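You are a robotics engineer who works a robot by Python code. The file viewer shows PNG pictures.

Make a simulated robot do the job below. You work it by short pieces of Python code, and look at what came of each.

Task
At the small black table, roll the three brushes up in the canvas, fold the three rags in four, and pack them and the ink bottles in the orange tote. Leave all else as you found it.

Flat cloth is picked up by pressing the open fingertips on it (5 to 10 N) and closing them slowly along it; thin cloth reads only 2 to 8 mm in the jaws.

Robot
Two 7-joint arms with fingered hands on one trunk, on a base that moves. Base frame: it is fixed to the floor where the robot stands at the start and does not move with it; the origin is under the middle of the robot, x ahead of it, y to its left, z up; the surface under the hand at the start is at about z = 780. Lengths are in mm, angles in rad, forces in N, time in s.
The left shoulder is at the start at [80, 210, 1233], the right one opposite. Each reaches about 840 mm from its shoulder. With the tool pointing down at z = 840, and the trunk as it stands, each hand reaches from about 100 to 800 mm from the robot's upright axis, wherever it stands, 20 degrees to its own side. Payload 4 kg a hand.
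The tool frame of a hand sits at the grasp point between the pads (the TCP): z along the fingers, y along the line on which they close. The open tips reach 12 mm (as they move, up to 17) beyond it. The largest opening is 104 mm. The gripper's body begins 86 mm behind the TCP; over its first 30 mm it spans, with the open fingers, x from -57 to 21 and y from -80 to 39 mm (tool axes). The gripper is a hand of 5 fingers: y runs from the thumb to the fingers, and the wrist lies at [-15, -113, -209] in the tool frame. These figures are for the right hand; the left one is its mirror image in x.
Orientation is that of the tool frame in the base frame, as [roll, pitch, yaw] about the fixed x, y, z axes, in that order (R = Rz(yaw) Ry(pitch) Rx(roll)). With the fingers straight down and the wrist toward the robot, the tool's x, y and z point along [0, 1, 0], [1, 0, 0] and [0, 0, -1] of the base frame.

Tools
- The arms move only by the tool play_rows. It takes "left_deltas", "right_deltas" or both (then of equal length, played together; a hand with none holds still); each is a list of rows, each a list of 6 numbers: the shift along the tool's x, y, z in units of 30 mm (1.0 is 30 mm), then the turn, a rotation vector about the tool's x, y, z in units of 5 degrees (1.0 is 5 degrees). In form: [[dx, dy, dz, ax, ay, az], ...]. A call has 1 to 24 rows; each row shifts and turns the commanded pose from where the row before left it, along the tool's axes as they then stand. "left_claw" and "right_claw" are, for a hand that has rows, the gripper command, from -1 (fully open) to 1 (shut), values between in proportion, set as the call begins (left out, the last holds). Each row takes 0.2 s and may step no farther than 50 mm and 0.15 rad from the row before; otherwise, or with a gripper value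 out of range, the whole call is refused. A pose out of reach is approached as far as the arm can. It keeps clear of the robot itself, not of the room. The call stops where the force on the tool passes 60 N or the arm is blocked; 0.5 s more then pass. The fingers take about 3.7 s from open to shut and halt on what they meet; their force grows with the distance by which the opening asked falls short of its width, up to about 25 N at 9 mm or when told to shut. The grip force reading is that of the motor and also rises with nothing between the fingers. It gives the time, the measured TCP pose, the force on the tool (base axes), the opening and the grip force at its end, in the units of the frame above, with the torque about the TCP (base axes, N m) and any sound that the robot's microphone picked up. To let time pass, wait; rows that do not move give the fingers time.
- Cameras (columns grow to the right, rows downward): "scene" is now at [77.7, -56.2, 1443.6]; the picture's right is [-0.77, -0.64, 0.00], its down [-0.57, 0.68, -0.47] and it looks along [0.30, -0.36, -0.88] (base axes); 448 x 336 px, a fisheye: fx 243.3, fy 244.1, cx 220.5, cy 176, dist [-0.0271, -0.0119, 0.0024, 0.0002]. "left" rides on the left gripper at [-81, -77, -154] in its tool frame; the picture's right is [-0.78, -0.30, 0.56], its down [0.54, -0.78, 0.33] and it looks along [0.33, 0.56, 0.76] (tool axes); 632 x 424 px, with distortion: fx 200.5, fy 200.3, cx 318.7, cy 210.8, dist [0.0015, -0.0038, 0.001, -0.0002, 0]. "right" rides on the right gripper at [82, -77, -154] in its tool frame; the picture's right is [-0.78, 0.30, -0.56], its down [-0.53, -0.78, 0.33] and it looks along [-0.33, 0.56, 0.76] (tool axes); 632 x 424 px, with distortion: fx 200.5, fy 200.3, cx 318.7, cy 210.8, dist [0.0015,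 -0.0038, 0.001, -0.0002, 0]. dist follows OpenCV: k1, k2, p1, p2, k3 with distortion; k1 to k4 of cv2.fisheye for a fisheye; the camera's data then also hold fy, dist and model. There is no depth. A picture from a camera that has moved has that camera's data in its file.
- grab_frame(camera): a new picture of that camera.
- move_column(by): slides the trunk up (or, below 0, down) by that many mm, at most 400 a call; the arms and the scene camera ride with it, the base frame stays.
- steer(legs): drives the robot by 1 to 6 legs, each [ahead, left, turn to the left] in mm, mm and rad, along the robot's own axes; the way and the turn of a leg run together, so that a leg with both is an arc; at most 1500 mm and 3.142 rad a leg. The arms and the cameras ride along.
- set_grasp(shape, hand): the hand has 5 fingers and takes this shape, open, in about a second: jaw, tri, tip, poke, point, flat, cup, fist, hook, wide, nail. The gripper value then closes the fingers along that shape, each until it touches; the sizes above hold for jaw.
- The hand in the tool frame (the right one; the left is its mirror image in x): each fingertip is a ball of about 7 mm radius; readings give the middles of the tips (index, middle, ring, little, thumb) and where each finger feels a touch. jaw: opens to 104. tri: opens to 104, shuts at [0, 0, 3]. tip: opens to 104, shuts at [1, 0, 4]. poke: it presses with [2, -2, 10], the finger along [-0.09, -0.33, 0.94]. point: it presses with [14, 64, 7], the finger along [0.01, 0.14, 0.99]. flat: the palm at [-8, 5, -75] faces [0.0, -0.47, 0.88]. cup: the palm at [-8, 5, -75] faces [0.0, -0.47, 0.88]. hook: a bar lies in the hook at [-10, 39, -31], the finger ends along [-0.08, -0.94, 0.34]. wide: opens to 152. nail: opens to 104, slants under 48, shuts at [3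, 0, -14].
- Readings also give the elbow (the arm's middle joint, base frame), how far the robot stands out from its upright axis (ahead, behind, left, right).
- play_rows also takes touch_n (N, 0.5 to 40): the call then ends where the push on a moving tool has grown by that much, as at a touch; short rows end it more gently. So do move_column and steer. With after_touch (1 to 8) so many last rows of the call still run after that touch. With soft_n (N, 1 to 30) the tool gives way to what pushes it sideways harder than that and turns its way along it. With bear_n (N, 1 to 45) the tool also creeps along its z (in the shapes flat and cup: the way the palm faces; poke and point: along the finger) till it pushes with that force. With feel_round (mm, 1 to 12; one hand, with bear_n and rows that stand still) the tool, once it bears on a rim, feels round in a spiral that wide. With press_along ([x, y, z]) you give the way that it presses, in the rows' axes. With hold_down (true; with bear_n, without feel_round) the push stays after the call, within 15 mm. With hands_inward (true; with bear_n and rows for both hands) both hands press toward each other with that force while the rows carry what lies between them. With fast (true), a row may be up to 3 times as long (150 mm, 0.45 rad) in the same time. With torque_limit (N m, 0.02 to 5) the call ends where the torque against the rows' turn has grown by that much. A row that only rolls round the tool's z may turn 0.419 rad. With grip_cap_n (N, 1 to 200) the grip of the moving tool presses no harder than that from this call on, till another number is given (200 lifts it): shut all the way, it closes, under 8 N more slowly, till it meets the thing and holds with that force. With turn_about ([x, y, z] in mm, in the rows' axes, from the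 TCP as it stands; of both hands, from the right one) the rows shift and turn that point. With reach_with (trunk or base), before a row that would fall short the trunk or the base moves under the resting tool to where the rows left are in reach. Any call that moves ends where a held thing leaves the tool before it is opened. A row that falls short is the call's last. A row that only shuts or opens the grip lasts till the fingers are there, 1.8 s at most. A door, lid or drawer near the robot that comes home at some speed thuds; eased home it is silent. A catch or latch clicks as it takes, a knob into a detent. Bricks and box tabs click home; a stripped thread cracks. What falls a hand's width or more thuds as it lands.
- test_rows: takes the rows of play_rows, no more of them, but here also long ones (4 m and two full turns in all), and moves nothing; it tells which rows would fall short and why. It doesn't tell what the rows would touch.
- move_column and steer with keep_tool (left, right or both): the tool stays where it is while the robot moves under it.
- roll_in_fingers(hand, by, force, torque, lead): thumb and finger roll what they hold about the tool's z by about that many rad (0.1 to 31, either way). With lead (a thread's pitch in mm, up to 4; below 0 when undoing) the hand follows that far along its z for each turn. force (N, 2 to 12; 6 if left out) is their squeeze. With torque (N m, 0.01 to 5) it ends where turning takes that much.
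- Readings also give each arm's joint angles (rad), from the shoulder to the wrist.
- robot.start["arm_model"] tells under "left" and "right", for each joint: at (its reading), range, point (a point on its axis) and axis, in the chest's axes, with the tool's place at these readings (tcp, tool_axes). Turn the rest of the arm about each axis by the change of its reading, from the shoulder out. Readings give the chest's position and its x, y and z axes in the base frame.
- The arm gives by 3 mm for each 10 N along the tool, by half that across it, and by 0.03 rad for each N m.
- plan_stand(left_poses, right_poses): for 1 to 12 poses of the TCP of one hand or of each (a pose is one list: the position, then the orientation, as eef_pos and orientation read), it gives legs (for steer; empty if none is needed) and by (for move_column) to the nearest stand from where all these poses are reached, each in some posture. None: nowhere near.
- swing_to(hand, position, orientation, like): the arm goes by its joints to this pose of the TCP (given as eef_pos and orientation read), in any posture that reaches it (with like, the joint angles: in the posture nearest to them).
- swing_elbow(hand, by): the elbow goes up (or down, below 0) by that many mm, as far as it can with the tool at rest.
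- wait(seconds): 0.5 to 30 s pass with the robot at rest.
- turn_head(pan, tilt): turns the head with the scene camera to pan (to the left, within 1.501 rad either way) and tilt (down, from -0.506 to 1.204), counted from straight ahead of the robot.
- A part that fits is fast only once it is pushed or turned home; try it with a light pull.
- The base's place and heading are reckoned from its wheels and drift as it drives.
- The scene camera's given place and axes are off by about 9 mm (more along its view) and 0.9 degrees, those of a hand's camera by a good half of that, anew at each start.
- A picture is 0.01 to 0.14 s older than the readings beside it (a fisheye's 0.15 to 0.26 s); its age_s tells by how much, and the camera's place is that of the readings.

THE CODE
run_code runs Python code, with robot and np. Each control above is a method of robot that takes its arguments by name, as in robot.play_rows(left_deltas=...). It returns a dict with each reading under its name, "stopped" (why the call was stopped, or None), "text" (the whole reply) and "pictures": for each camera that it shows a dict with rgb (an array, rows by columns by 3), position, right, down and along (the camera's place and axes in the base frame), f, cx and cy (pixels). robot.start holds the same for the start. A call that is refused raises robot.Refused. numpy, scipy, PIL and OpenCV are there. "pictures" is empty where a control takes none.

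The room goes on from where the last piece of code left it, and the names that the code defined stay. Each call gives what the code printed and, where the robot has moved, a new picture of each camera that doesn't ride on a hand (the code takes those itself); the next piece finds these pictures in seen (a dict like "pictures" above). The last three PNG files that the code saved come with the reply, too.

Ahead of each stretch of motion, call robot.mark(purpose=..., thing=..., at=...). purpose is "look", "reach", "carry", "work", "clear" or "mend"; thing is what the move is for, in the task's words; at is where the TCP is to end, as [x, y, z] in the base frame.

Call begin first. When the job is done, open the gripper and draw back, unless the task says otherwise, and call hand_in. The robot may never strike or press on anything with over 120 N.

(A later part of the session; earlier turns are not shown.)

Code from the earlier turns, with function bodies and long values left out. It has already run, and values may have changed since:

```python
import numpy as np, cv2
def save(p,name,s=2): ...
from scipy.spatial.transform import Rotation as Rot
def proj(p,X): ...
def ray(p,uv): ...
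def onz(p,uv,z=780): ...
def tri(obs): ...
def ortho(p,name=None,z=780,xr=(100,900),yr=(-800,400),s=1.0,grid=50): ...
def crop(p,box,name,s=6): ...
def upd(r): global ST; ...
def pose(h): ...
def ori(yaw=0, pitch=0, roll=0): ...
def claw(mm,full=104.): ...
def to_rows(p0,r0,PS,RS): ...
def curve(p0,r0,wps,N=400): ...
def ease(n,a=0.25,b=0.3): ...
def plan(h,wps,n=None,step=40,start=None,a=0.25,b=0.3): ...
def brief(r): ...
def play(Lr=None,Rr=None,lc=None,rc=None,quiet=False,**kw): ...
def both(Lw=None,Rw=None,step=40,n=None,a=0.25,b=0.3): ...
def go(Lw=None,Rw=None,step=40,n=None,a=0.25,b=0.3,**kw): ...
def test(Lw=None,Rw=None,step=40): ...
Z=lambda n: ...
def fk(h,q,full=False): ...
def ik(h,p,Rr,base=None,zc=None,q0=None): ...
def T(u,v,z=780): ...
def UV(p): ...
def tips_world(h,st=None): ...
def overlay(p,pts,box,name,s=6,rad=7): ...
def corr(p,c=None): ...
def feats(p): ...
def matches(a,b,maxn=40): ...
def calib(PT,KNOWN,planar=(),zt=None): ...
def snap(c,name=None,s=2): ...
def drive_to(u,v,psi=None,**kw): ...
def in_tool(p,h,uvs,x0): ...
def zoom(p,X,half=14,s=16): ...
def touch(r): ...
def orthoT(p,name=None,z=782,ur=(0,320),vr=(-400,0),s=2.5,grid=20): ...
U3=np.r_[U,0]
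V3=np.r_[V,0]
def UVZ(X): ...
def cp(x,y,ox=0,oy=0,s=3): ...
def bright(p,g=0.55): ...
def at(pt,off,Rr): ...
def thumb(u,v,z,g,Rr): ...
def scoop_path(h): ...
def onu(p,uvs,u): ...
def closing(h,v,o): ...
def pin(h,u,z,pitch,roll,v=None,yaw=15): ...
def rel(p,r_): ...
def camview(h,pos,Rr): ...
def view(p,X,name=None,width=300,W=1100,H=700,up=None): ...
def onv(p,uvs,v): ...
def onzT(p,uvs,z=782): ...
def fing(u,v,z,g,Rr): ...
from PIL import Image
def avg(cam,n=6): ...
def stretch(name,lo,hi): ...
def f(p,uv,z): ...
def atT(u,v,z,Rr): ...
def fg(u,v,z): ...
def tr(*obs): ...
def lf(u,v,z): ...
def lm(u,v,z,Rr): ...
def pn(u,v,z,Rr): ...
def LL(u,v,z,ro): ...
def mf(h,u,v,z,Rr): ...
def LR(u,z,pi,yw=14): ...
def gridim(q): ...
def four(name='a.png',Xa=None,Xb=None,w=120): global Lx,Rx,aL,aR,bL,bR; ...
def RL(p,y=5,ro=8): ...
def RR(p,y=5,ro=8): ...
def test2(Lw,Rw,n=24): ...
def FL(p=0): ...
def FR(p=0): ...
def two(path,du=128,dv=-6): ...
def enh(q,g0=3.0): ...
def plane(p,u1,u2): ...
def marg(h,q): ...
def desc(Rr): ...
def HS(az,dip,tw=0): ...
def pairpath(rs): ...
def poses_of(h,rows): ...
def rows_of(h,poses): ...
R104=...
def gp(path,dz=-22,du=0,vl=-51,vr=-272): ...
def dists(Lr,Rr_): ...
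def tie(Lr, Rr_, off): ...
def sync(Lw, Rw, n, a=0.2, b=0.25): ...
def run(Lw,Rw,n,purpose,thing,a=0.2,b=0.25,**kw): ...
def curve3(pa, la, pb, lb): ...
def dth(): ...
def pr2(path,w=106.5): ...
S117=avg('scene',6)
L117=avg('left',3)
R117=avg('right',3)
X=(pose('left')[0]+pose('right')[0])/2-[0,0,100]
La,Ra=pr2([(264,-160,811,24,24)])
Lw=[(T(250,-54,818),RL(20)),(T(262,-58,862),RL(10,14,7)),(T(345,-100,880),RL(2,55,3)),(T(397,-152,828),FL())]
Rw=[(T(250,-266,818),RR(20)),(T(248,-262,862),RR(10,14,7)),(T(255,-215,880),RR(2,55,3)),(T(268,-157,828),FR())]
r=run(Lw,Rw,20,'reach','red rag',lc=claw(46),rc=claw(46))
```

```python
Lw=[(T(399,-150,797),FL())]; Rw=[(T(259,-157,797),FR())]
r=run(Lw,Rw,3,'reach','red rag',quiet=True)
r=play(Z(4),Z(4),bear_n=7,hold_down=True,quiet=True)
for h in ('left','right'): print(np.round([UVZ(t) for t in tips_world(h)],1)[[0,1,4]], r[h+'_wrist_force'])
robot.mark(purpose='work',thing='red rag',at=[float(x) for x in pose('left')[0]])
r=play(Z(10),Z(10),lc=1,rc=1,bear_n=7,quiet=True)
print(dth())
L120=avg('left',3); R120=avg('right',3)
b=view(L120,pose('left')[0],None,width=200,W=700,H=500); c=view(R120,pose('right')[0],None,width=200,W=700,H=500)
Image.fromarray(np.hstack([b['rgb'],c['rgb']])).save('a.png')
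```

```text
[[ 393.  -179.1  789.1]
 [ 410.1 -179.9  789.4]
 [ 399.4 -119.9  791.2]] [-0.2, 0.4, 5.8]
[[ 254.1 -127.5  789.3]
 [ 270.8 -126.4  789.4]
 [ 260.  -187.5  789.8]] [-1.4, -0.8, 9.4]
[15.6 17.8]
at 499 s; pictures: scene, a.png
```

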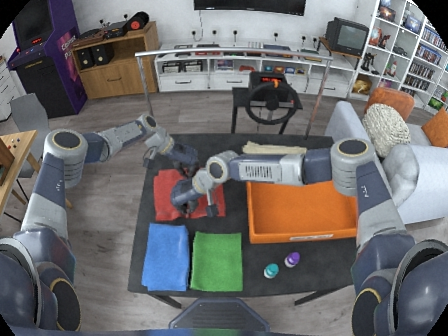

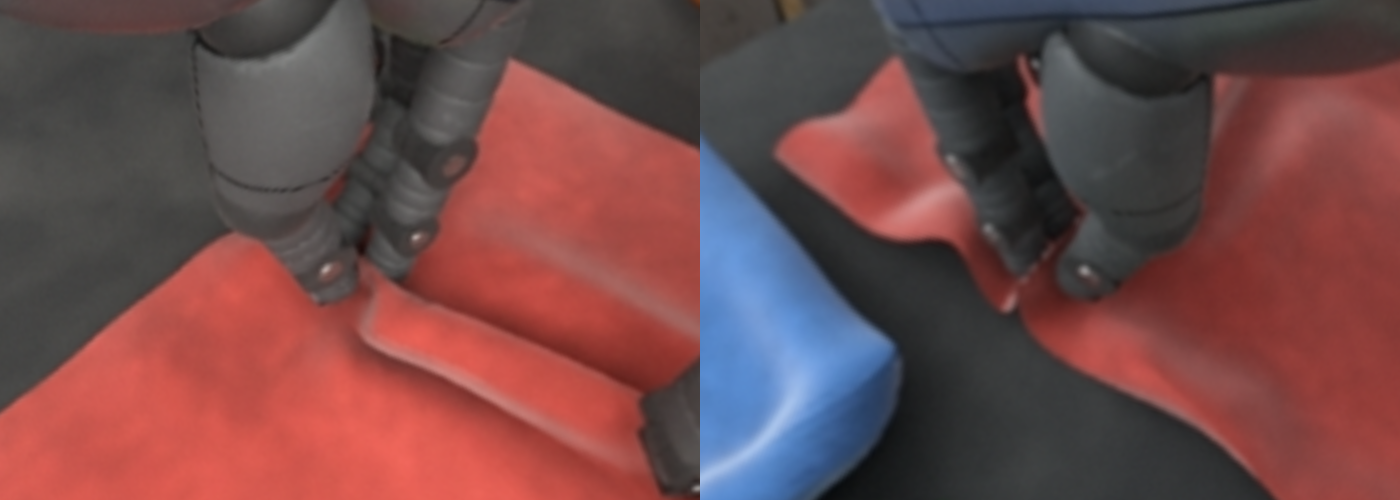

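```python
Lw,Rw=two([(259,-153.5,850,0),(258,-150,912,0)],du=140,dv=7); Lb,Rb=two([(256,-140,938,0)],du=140,dv=2)
r=run(Lw+Lb,Rw+Rb,11,'work','red rag',a=0.35,b=0.3)
print(dth())
S121=avg('scene',6); L121=avg('left',6); R121=avg('right',6)
X=(pose('left')[0]+pose('right')[0])/2-[0,0,60]
b=view(L121,X,None,width=300,W=700,H=600); c=view(R121,pose('right')[0]-[0,0,60],None,width=260,W=700,H=600)
Image.fromarray(np.hstack([gridim(b),gridim(c)])).save('b.png')
a=view(S121,X,'c.png',width=360,W=900,H=700)
```

```text
t=501.9 stopped=None
 left [767.9, -32.9, 934.9] [3.142, 0.0, -0.099] F[0.0, 0.9, -1.5] gap 0.0 gf 14.0 q[0.421, 1.649, -2.149, 0.908, -0.421, 1.037, 1.616] el[555.0, 219.0, 1268.0]
 right [628.7, -20.9, 934.3] [-3.14, -0.005, 3.044] F[-1.4, 0.1, -1.6] gap 0.0 gf 14.5 q[0.155, 1.538, -1.854, 1.368, 1.929, -0.702, -0.546] el[521.0, -403.0, 1230.0]
  # left joints allow a turn about the tool's z of: [0.698, -0.698]
  # right joints allow a turn about the tool's z of: [0.175, -1.745]
 base [176.6, -93.4, -0.099] chest z 1234.1
[15.6 17.9]
at 505 s; pictures: scene, b.png, c.png
```

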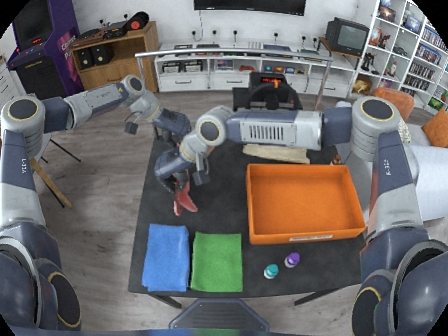

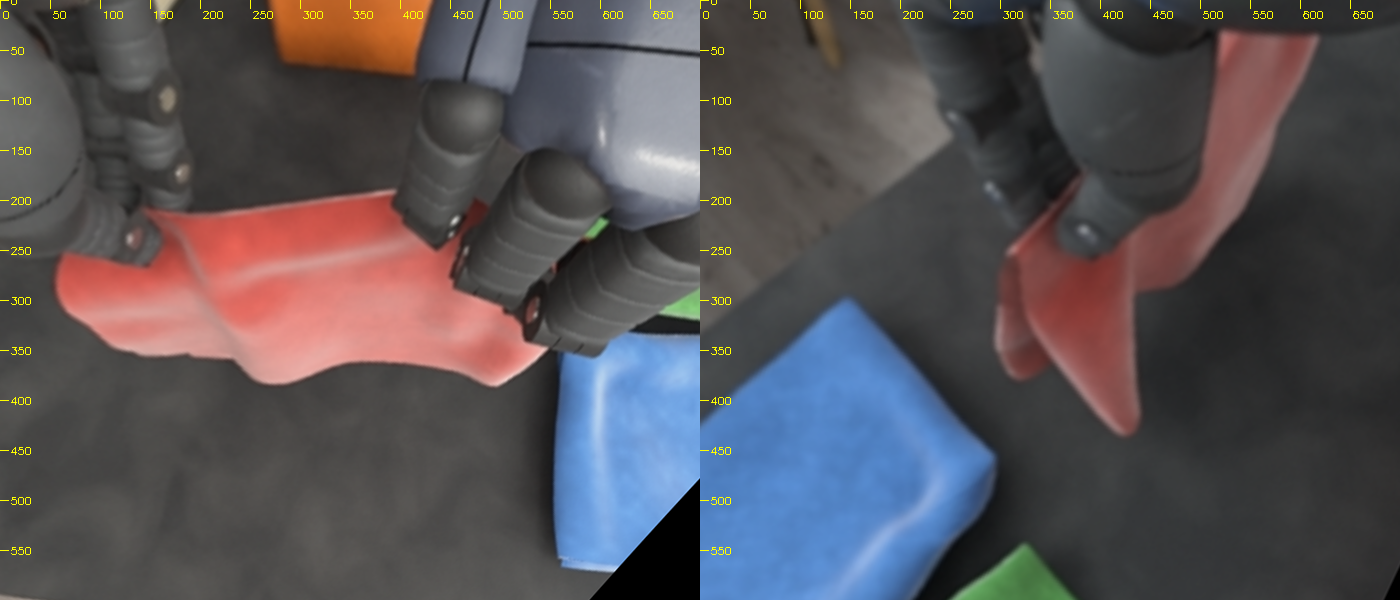

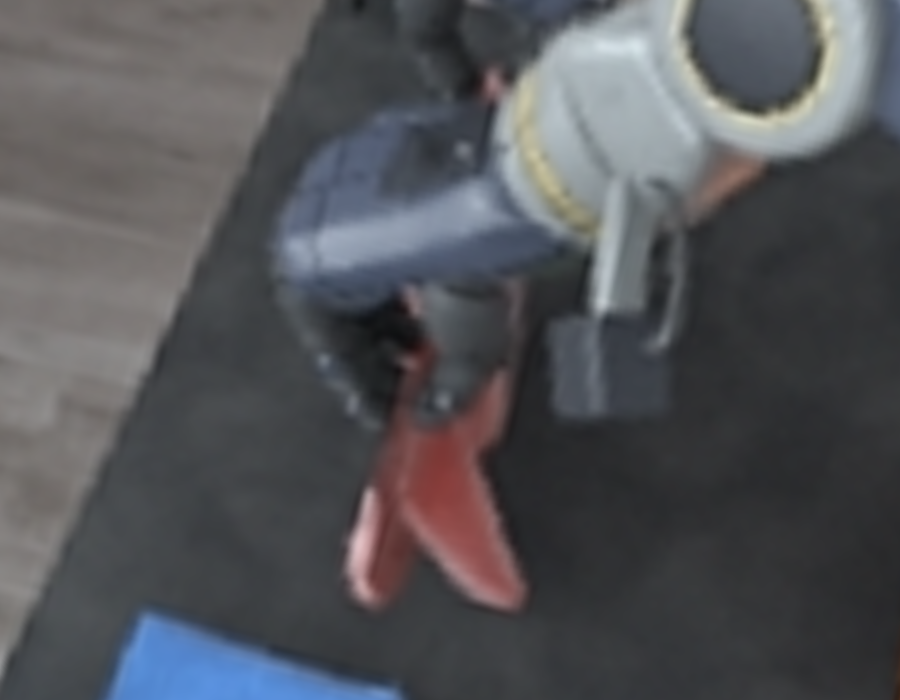

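```python
Lw,Rw=two([(256,-255,938,-2),(256,-302,916,-5),(256,-272,891,-9),(256,-218,846,-15),(256,-168,806,-20)],du=140,dv=0)
r=run(Lw,Rw,22,'work','red rag',a=0.15,b=0.2)
if r:
    S122=avg('scene',6); L122=avg('left',4); R122=avg('right',4)
    Image.fromarray(np.hstack([L122['rgb'],R122['rgb']])).save('a.png')
    i1=orthoT(R122,None,z=788,ur=(200,480),vr=(-350,-110),s=2.4,grid=20); i2=orthoT(S122,None,z=788,ur=(200,480),vr=(-350,-110),s=2.4,grid=20)
    Image.fromarray(np.hstack([i1,i2])).save('b.png')
```

```text
t=509.5 stopped=None
 left [766.5, -61.3, 805.3] [2.796, 0.003, -0.101] F[-1.0, 0.4, -0.1] gap 0.0 gf 14.6 q[0.291, 1.159, -1.955, 0.356, -0.276, 1.232, 1.164] el[546.0, 181.0, 1118.0]
 right [626.4, -47.8, 805.9] [-2.791, 0.003, 3.04] F[-1.4, -1.1, 0.5] gap 0.0 gf 13.3 q[-0.101, 1.407, -2.063, 1.08, 1.796, -0.787, -0.454] el[533.0, -326.0, 1191.0]
  # left joints allow a turn about the tool's z of: [0.0, -1.745]
  # right joints allow a turn about the tool's z of: [2.618, -0.873]
 base [176.6, -93.4, -0.099] chest z 1230.7
at 509 s; pictures: scene, a.png, b.png
```

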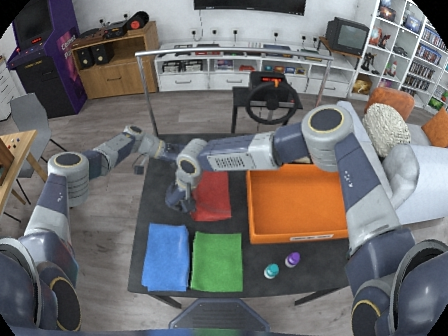

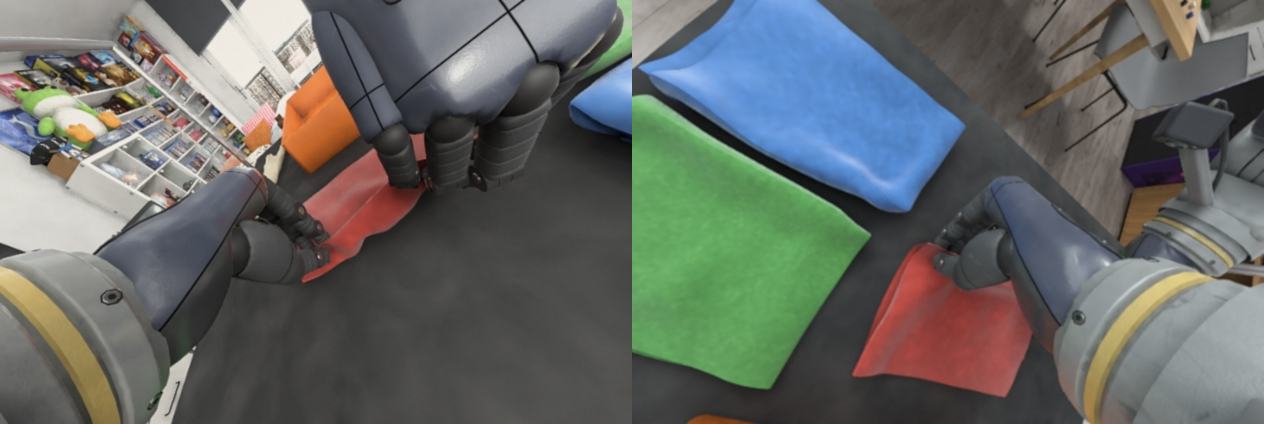

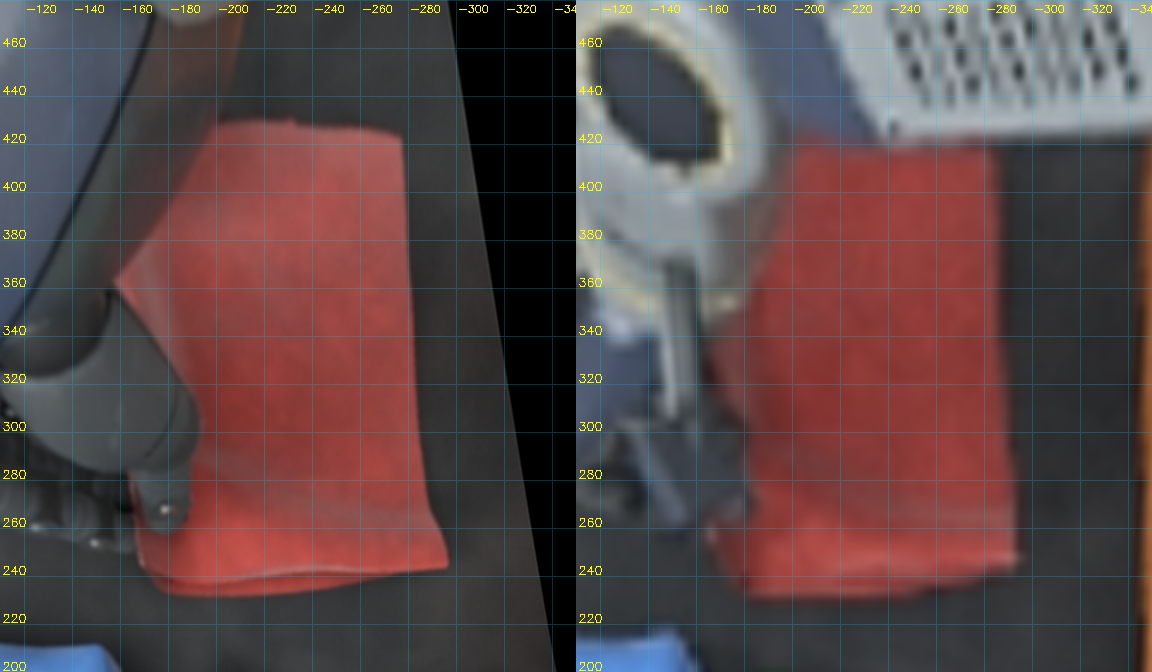

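```python
orthoT(R122,'c.png',z=788,ur=(-10,240),vr=(-300,-60),s=3.4,grid=10)
La,Ra=two([(256,-163,810,-19)],du=140,dv=0); Lb,Rb=two([(256,-140,813,-16),(235,-120,872,-6),(120,-50,905,0)],du=140,dv=0)
run(La,Ra,5,'clear','red rag',lc=claw(38),rc=claw(38),quiet=True)
r=run(Lb,Rb,14,'clear','red rag')
if r:
    robot.mark(purpose='reach',thing='blue rag',at=[float(x) for x in T(132,-178,905)])
    r=drive_to(-176,-385)
    S123=avg('scene',6); L123=avg('left',4); R123=avg('right',4)
    Image.fromarray(np.hstack([L123['rgb'],R123['rgb']])).save('a.png')
    orthoT(S123,'b.png',z=785,ur=(-20,620),vr=(-760,20),s=1.4,grid=20)
```

```text
t=514.0 stopped=None
 left [641.3, 69.7, 906.2] [-3.136, 0.0, -0.101] F[0.9, -0.4, -0.8] gap 38.2 gf 0.0 q[0.888, 1.742, -2.204, 1.51, -0.503, 0.812, 1.52] el[472.1, 329.0, 1293.0]
 right [503.0, 83.7, 905.2] [-3.14, -0.005, 3.04] F[0.1, -0.7, -0.7] gap 37.4 gf 0.1 q[-0.213, 1.646, -2.082, 1.541, 1.477, -0.429, 0.293] el[534.0, -292.0, 1263.0]
  # left joints allow a turn about the tool's z of: [3.316, 0.0]
  # right joints allow a turn about the tool's z of: [0.0, 0.0]
 base [176.6, -93.4, -0.099] chest z 1230.4
t=516.5 stopped=None
 left [640.6, -60.0, 906.3] [-3.136, 0.0, -0.105] F[0.7, 0.9, -1.4] gap 38.4 gf 0.1 q[0.939, 1.66, -2.098, 1.508, -0.677, 0.864, 1.623] el[463.0, 214.0, 1269.0]
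 right [502.5, -45.6, 905.1] [-3.14, -0.005, 3.037] F[0.0, -0.8, -0.9] gap 37.4 gf 0.0 q[-0.213, 1.642, -2.084, 1.538, 1.473, -0.428, 0.293] el[532.0, -421.0, 1263.0]
 base [171.4, -220.6, -0.104] chest z 1232.1
at 517 s; pictures: scene, c.png, a.png, b.png
```

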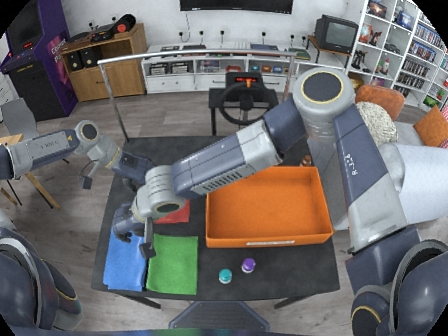

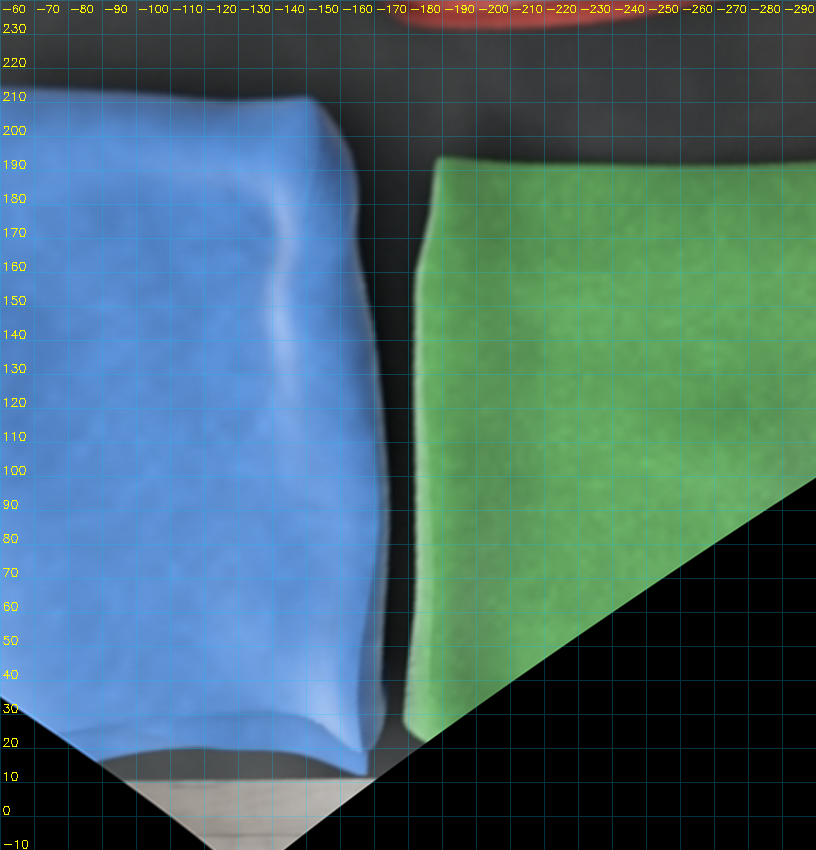

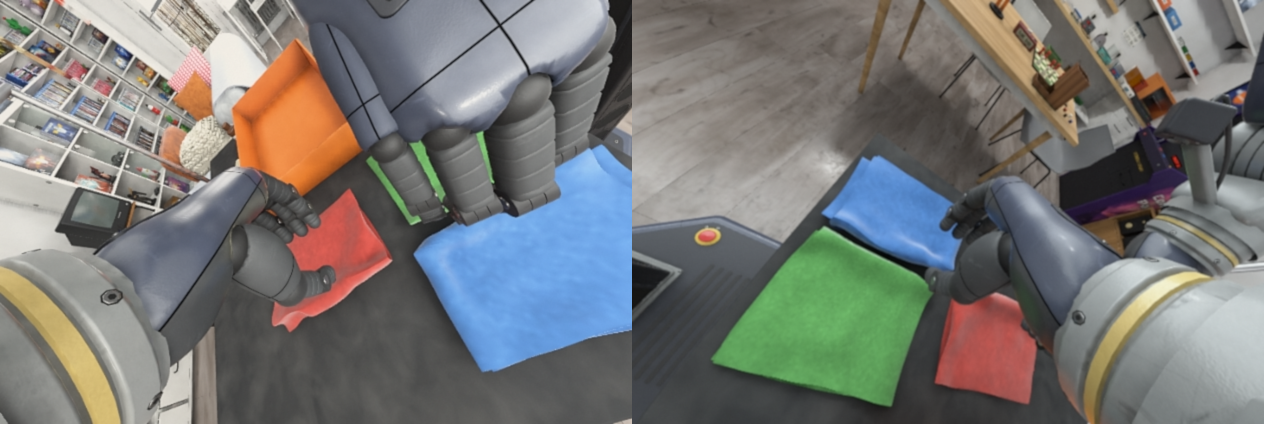

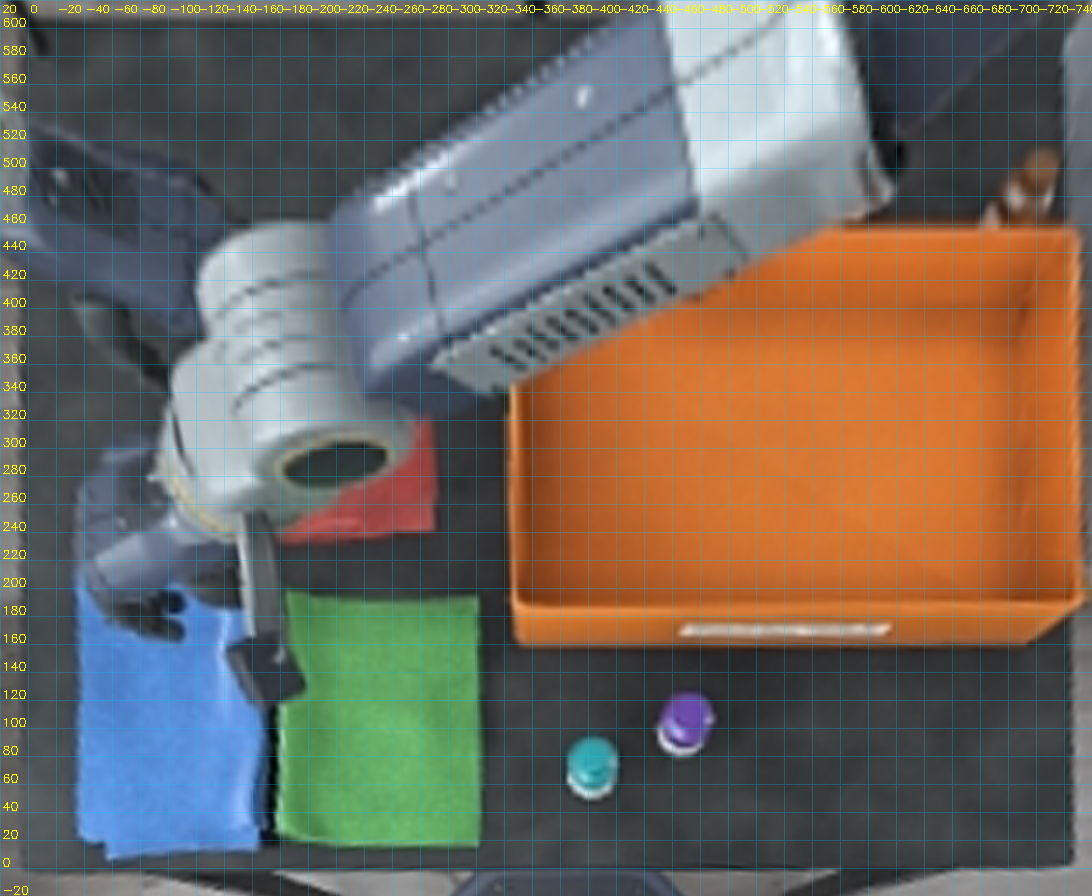

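```python
L123=avg('left',8); R123=avg('right',8)
b=view(L123,T(335,-215,790),None,width=240,W=700,H=560); c=view(R123,T(110,-175,790),None,width=260,W=700,H=560)
Image.fromarray(np.hstack([gridim(b),gridim(c)])).save('a.png')
i1=orthoT(L123,None,z=788,ur=(0,460),vr=(-340,-20),s=2,grid=20); i2=orthoT(R123,None,z=788,ur=(0,460),vr=(-340,-20),s=2,grid=20)
Image.fromarray(np.hstack([i1,i2])).save('b.png')
for h in ('left','right'): print(np.round(UVZ(pose(h)[0]),1))
print(np.round(UVZ(L123['position'])),np.round(UVZ(R123['position'])))
```

```text
[ 271.2 -178.7  906.3]
[ 132.3 -178.2  905.1]
[ 192. -103. 1058.] [  54. -254. 1067.]
at 517 s; pictures: a.png, b.png
```

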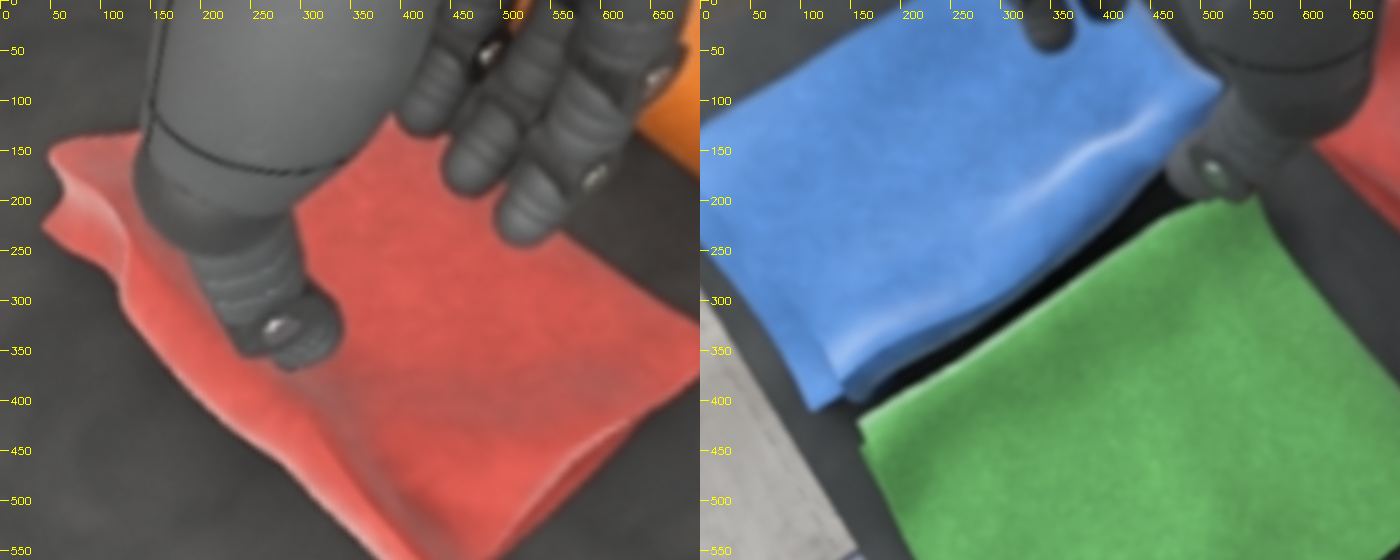

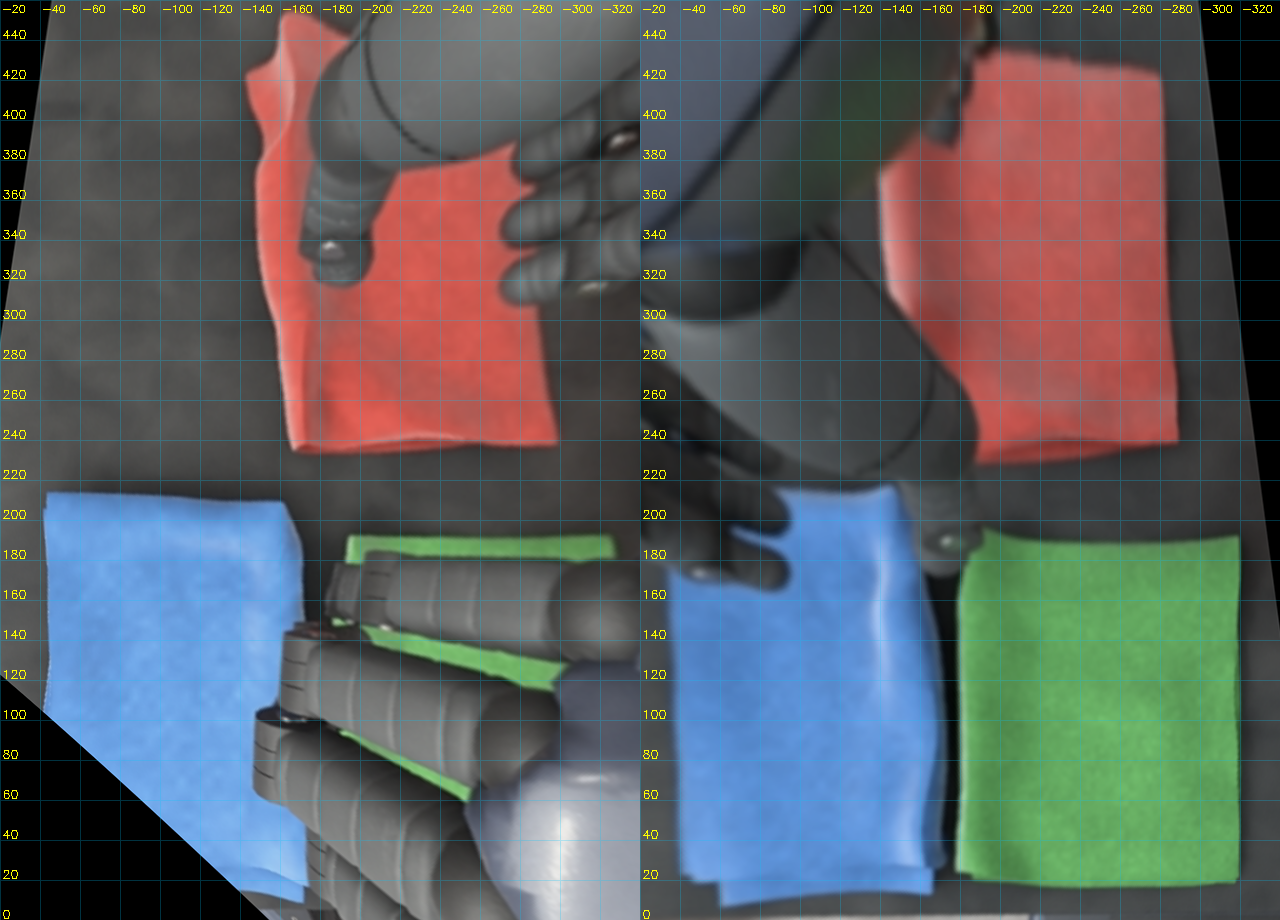

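```python
Lw=[(T(200,-152,845),FL(5)),(T(186,-150,815),FL(6))]
Rw=[(T(62,-158,845),FR(5)),(T(48,-155.5,815),FR(6))]
r=run(Lw,Rw,9,'reach','blue rag',lc=claw(28),rc=claw(28))
if r:
    for h in ('left','right'): print(np.round([UVZ(t) for t in tips_world(h)],1)[[0,1,4]])
    L124=avg('left',5); R124=avg('right',5)
    b=view(L124,T(186,-155,795),None,width=150,W=700,H=520); c=view(R124,T(48,-160,795),None,width=150,W=700,H=520)
    Image.fromarray(np.hstack([gridim(b),gridim(c)])).save('a.png')
    i1=orthoT(L124,None,z=790,ur=(0,240),vr=(-260,-60),s=3,grid=10); i2=orthoT(R124,None,z=790,ur=(0,240),vr=(-260,-60),s=3,grid=10)
    Image.fromarray(np.hstack([i1,i2])).save('b.png')
```

```text
t=518.7 stopped=None
 left [558.6, -22.3, 815.1] [-3.04, -0.004, -0.1] F[-0.4, -0.1, 1.0] gap 28.3 gf 0.0 q[1.042, 1.571, -2.358, 1.679, -0.864, 0.578, 1.602] el[442.0, 232.0, 1246.0]
 right [420.5, -14.0, 815.3] [3.04, -0.002, 3.041] F[0.6, 0.4, 0.4] gap 27.0 gf 0.0 q[-0.265, 1.208, -2.025, 1.527, 0.606, -0.496, 0.82] el[516.1, -408.0, 1133.0]
  # left joints allow a turn about the tool's z of: [3.316, -0.349]
  # right joints allow a turn about the tool's z of: [3.142, -0.524]
 base [171.4, -220.5, -0.104] chest z 1231.8
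[[ 180.4 -169.6  808.9]
 [ 197.1 -170.   809.4]
 [ 186.4 -127.   814.9]]
[[  42.  -134.3  813.6]
 [  59.2 -134.7  812.8]
 [  47.5 -176.3  810.4]]
at 519 s; pictures: scene, a.png, b.png
```

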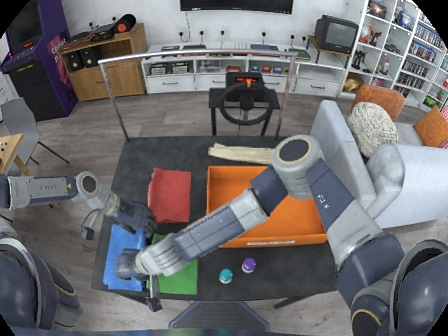

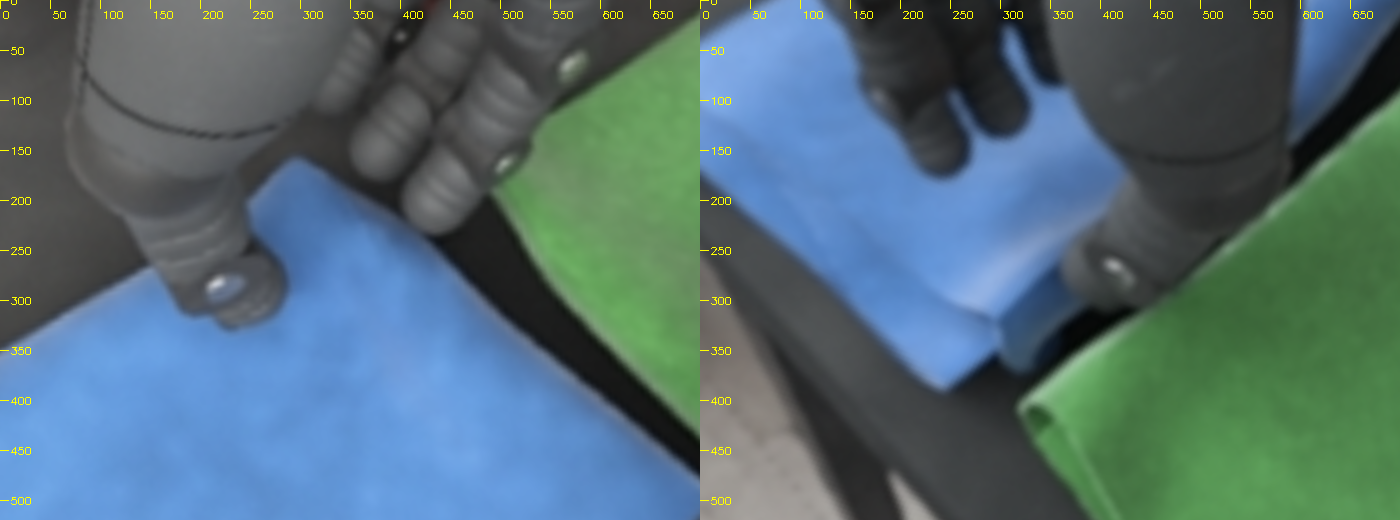

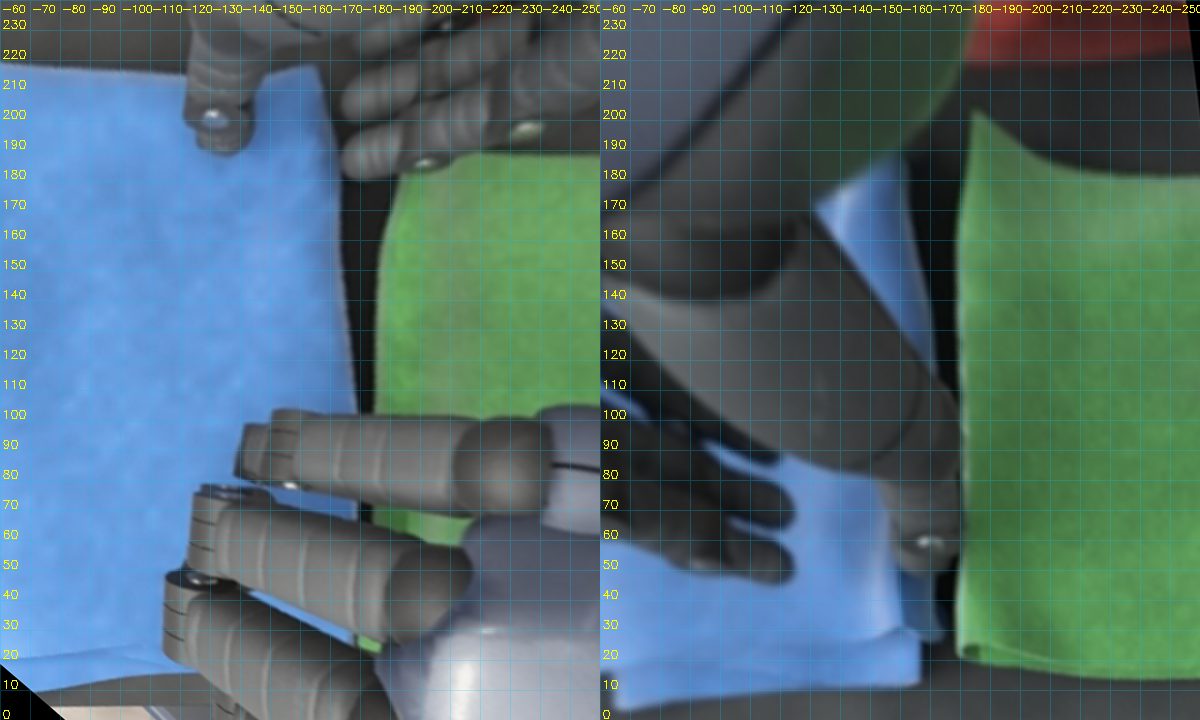

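```python
Lw=[(T(186,-150,798),FL(6))]; Rw=[(T(48,-155,798),FR(6))]
r=run(Lw,Rw,3,'reach','blue rag',quiet=True)
r=play(Z(4),Z(4),bear_n=6,hold_down=True,quiet=True)
for h in ('left','right'): print(np.round([UVZ(t) for t in tips_world(h)],1)[[0,1,4]], r[h+'_wrist_force'])
L125=avg('left',3); R125=avg('right',3)
b0=view(L125,T(186,-155,795),None,width=130,W=600,H=450); c0=view(R125,T(48,-160,795),None,width=130,W=600,H=450)
robot.mark(purpose='work',thing='blue rag',at=[float(x) for x in pose('left')[0]])
r=play(Z(7),Z(7),lc=1,rc=1,bear_n=6,quiet=True)
print(dth(),r['left_finger_gap'],r['right_finger_gap'])
L126=avg('left',4); R126=avg('right',4)
b=view(L126,T(186,-155,795),None,width=130,W=600,H=450); c=view(R126,T(48,-160,795),None,width=130,W=600,H=450)
Image.fromarray(np.vstack([np.hstack([b0['rgb'],c0['rgb']]),np.hstack([b['rgb'],c['rgb']])])).save('a.png')
```

```text
[[ 180.3 -170.8  788.7]
 [ 197.  -171.2  789.1]
 [ 186.3 -128.2  794.9]] [1.4, 0.7, 2.4]
[[  42.1 -133.5  793.2]
 [  59.3 -133.8  792.4]
 [  47.6 -175.5  789.7]] [-0.9, -0.9, 5.9]
[16.  17.1] 0.0 0.0
at 524 s; pictures: scene, a.png
```

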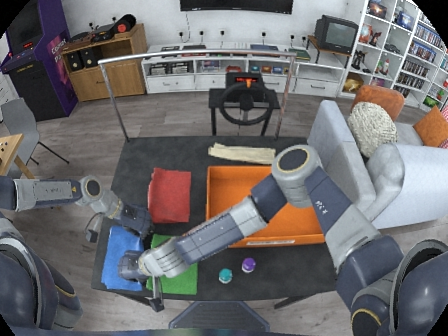

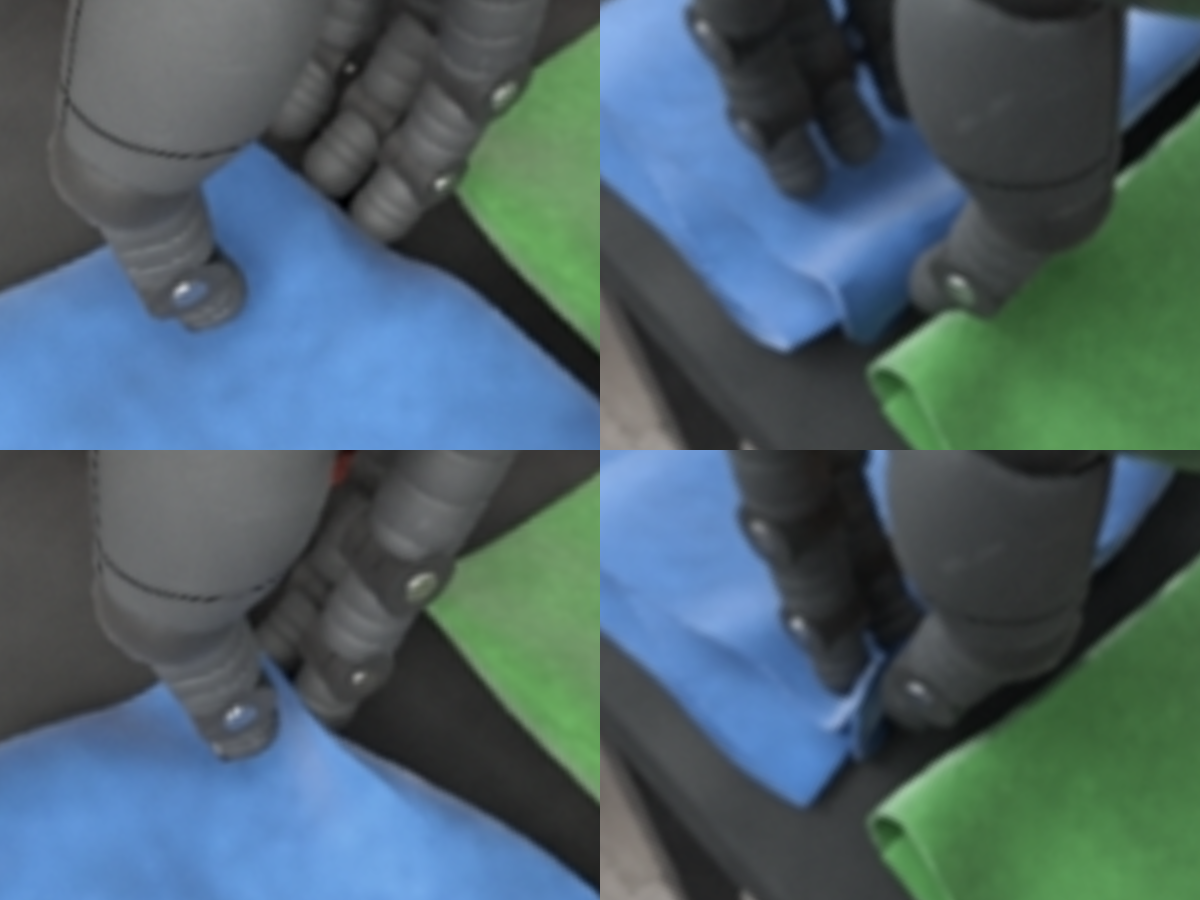

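```python
Lw,Rw=two([(48,-143,845,5),(58,-135,925,2)],du=138,dv=4); Lb,Rb=two([(105,-185,985,0)],du=138,dv=2)
r=run(Lw+Lb,Rw+Rb,13,'carry','blue rag',a=0.4,b=0.3)
print(dth())
S127=avg('scene',6); L127=avg('left',6); R127=avg('right',6)
X=(pose('left')[0]+pose('right')[0])/2-[0,0,60]
b=view(L127,X,None,width=300,W=700,H=600); c=view(R127,pose('right')[0]-[0,0,60],None,width=260,W=700,H=600)
Image.fromarray(np.hstack([gridim(b),gridim(c)])).save('b.png')
a=view(S127,X,'c.png',width=360,W=900,H=700)
```

```text
t=526.8 stopped=None
 left [611.8, -62.0, 982.5] [3.14, 0.004, -0.101] F[-0.5, 1.2, -1.1] gap 0.0 gf 13.4 q[1.087, 1.747, -1.878, 1.693, -0.763, 0.984, 1.824] el[423.0, 237.0, 1291.0]
 right [474.1, -50.3, 982.4] [3.142, 0.0, 3.04] F[-0.9, 0.5, -1.2] gap 0.0 gf 13.9 q[-0.129, 1.721, -1.852, 1.707, 1.457, -0.651, 0.361] el[530.0, -448.0, 1282.0]
  # left joints allow a turn about the tool's z of: [3.316, 0.0]
  # right joints allow a turn about the tool's z of: [1.396, -1.745]
 base [171.4, -220.5, -0.104] chest z 1232.1
[15.4 15.9]
at 529 s; pictures: scene, b.png, c.png
```

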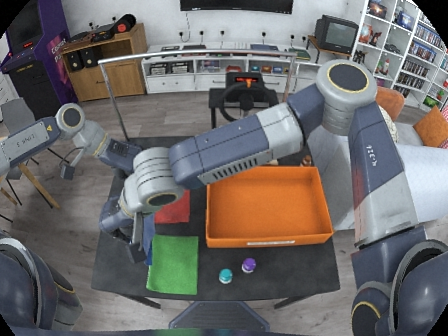

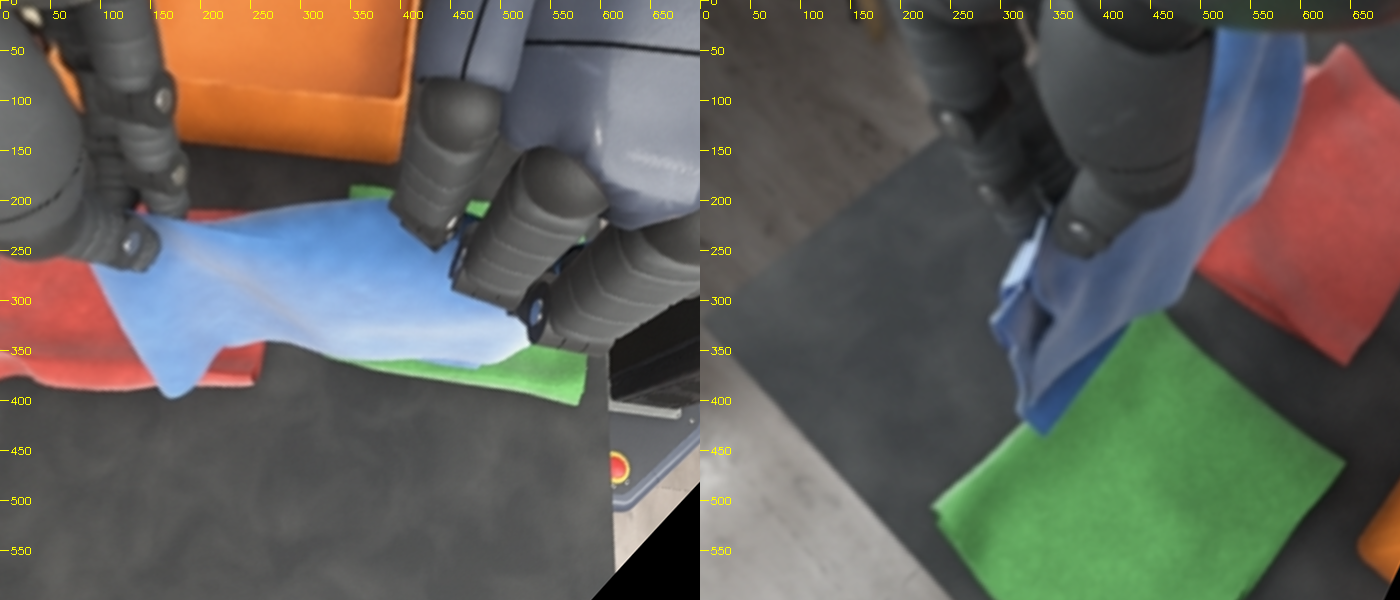

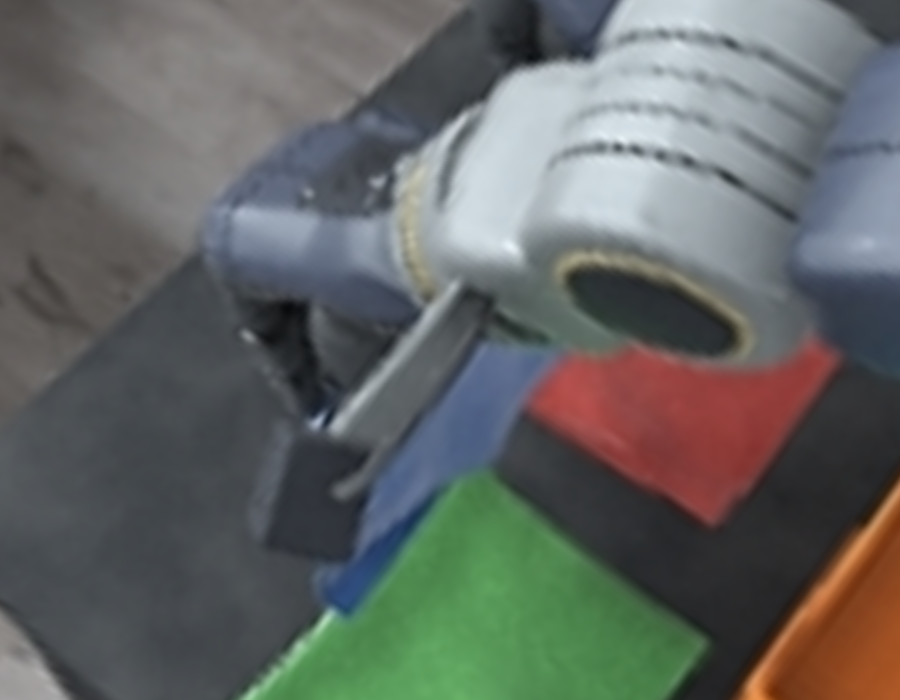

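```python
i1=orthoT(L123,None,z=847,ur=(120,440),vr=(-740,-320),s=1.6,grid=20); i2=orthoT(S123,None,z=847,ur=(120,440),vr=(-740,-320),s=1.6,grid=20)
i3=orthoT(L127,None,z=847,ur=(120,440),vr=(-740,-320),s=1.6,grid=20); i4=orthoT(R104,None,z=847,ur=(120,440),vr=(-740,-320),s=1.6,grid=20)
Image.fromarray(np.vstack([np.hstack([i1,i2]),np.hstack([i3,i4])])).save('a.png')
```

```text
at 529 s; pictures: a.png
```

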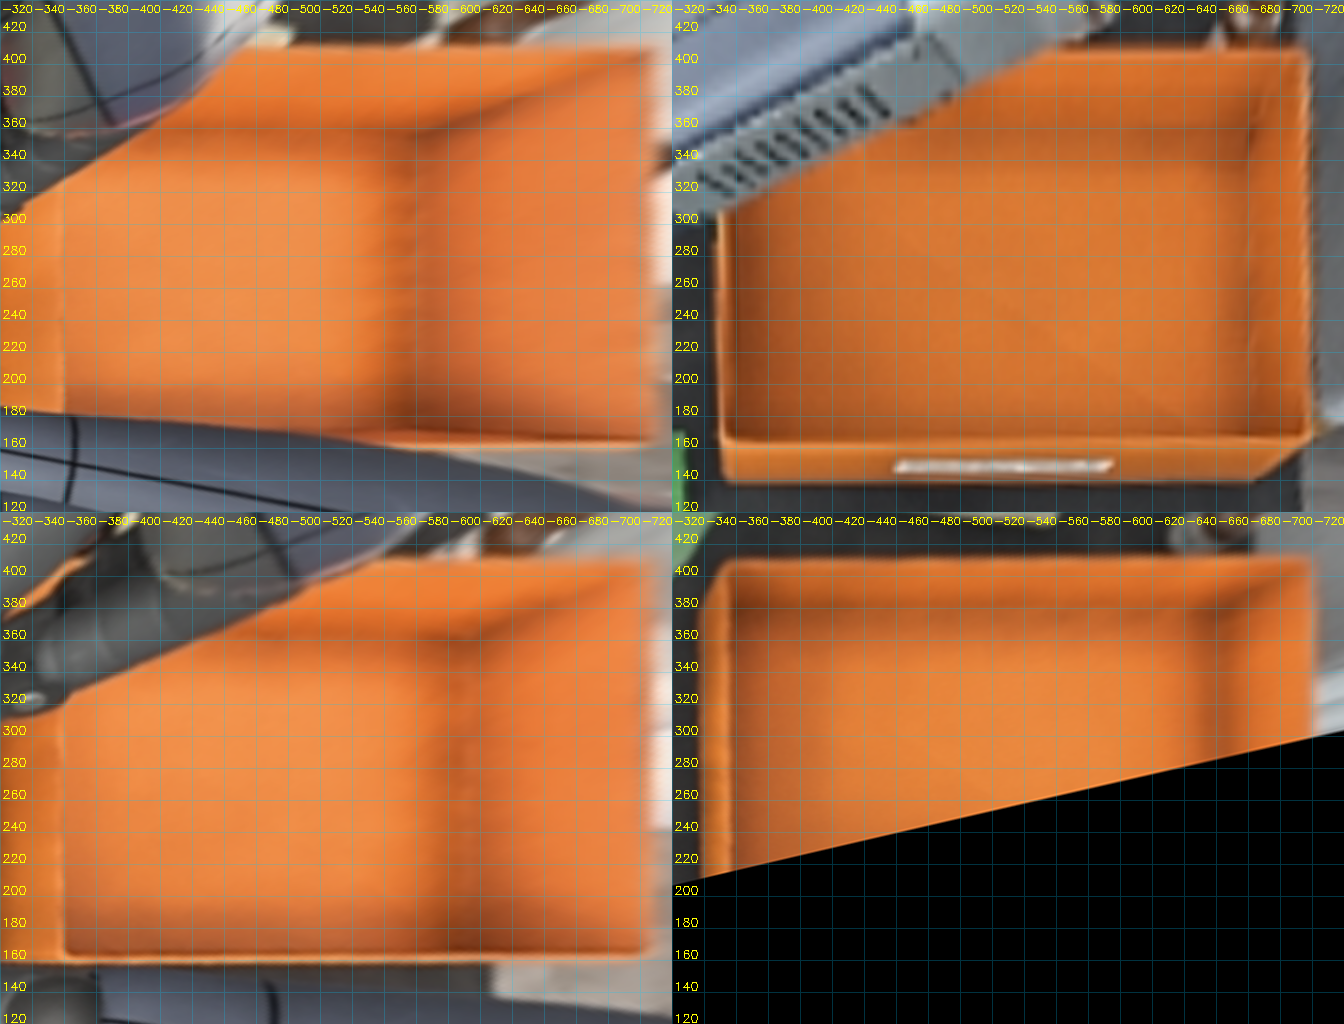

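```python
def FW(deg): return Rot.from_rotvec(-V3*np.radians(deg))   # tips ahead, hand leaning back
print(np.round((FW(10)*FL()).apply([0,0,1])@U3,2))
def two2(path,du,fw=10):
    Lw=[(T(u+du,v,z),FW(fw*k)*FL(p)) for u,v,z,p,k in path]; Rw=[(T(u,v,z),FR(p)) for u,v,z,p,k in path]; return Lw,Rw
p1=[(190,-300,1003,0,0.5),(211,-378,990,2,1),(211,-381,925,5,1)]
p2=[(211,-412,895,9,1),(211,-462,851,15,1),(211,-508,811,20,1)]
Lw,Rw=two2(p1+p2,138); ok=test2(Lw,Rw)
if ok:
    Lw,Rw=two2(p1,138)
    r=run(Lw,Rw,14,'carry','blue rag',a=0.25,b=0.3)
    S128=avg('scene',4); L128=avg('left',4); R128=avg('right',4)
    Image.fromarray(np.hstack([L128['rgb'],R128['rgb']])).save('a.png')
    X=(pose('left')[0]+pose('right')[0])/2-[0,0,70]
    b=view(L128,X,None,width=300,W=700,H=600); c=view(R128,pose('right')[0]-[0,0,70],None,width=260,W=700,H=600)
    Image.fromarray(np.hstack([gridim(b),gridim(c)])).save('b.png')
```

```text
0.17
every row is in reach
t=533.2 stopped=None
 left [699.1, -270.3, 925.6] [-3.049, -0.181, -0.099] F[-0.3, -0.5, 0.1] gap 0.0 gf 14.0 q[0.347, 1.676, -2.028, 1.36, -1.038, 0.621, 2.255] el[560.0, 71.0, 1271.0]
 right [560.1, -256.0, 925.7] [3.058, 0.003, 3.045] F[0.0, 1.0, 1.2] gap 0.0 gf 13.9 q[0.649, 1.428, -1.854, 1.787, 1.775, -0.679, -0.63] el[438.0, -654.0, 1194.0]
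  # left joints allow a turn about the tool's z of: [2.967, -0.349]
  # right joints allow a turn about the tool's z of: [0.175, -1.571]
 base [171.4, -220.5, -0.104] chest z 1231.0
at 533 s; pictures: scene, a.png, b.png
```

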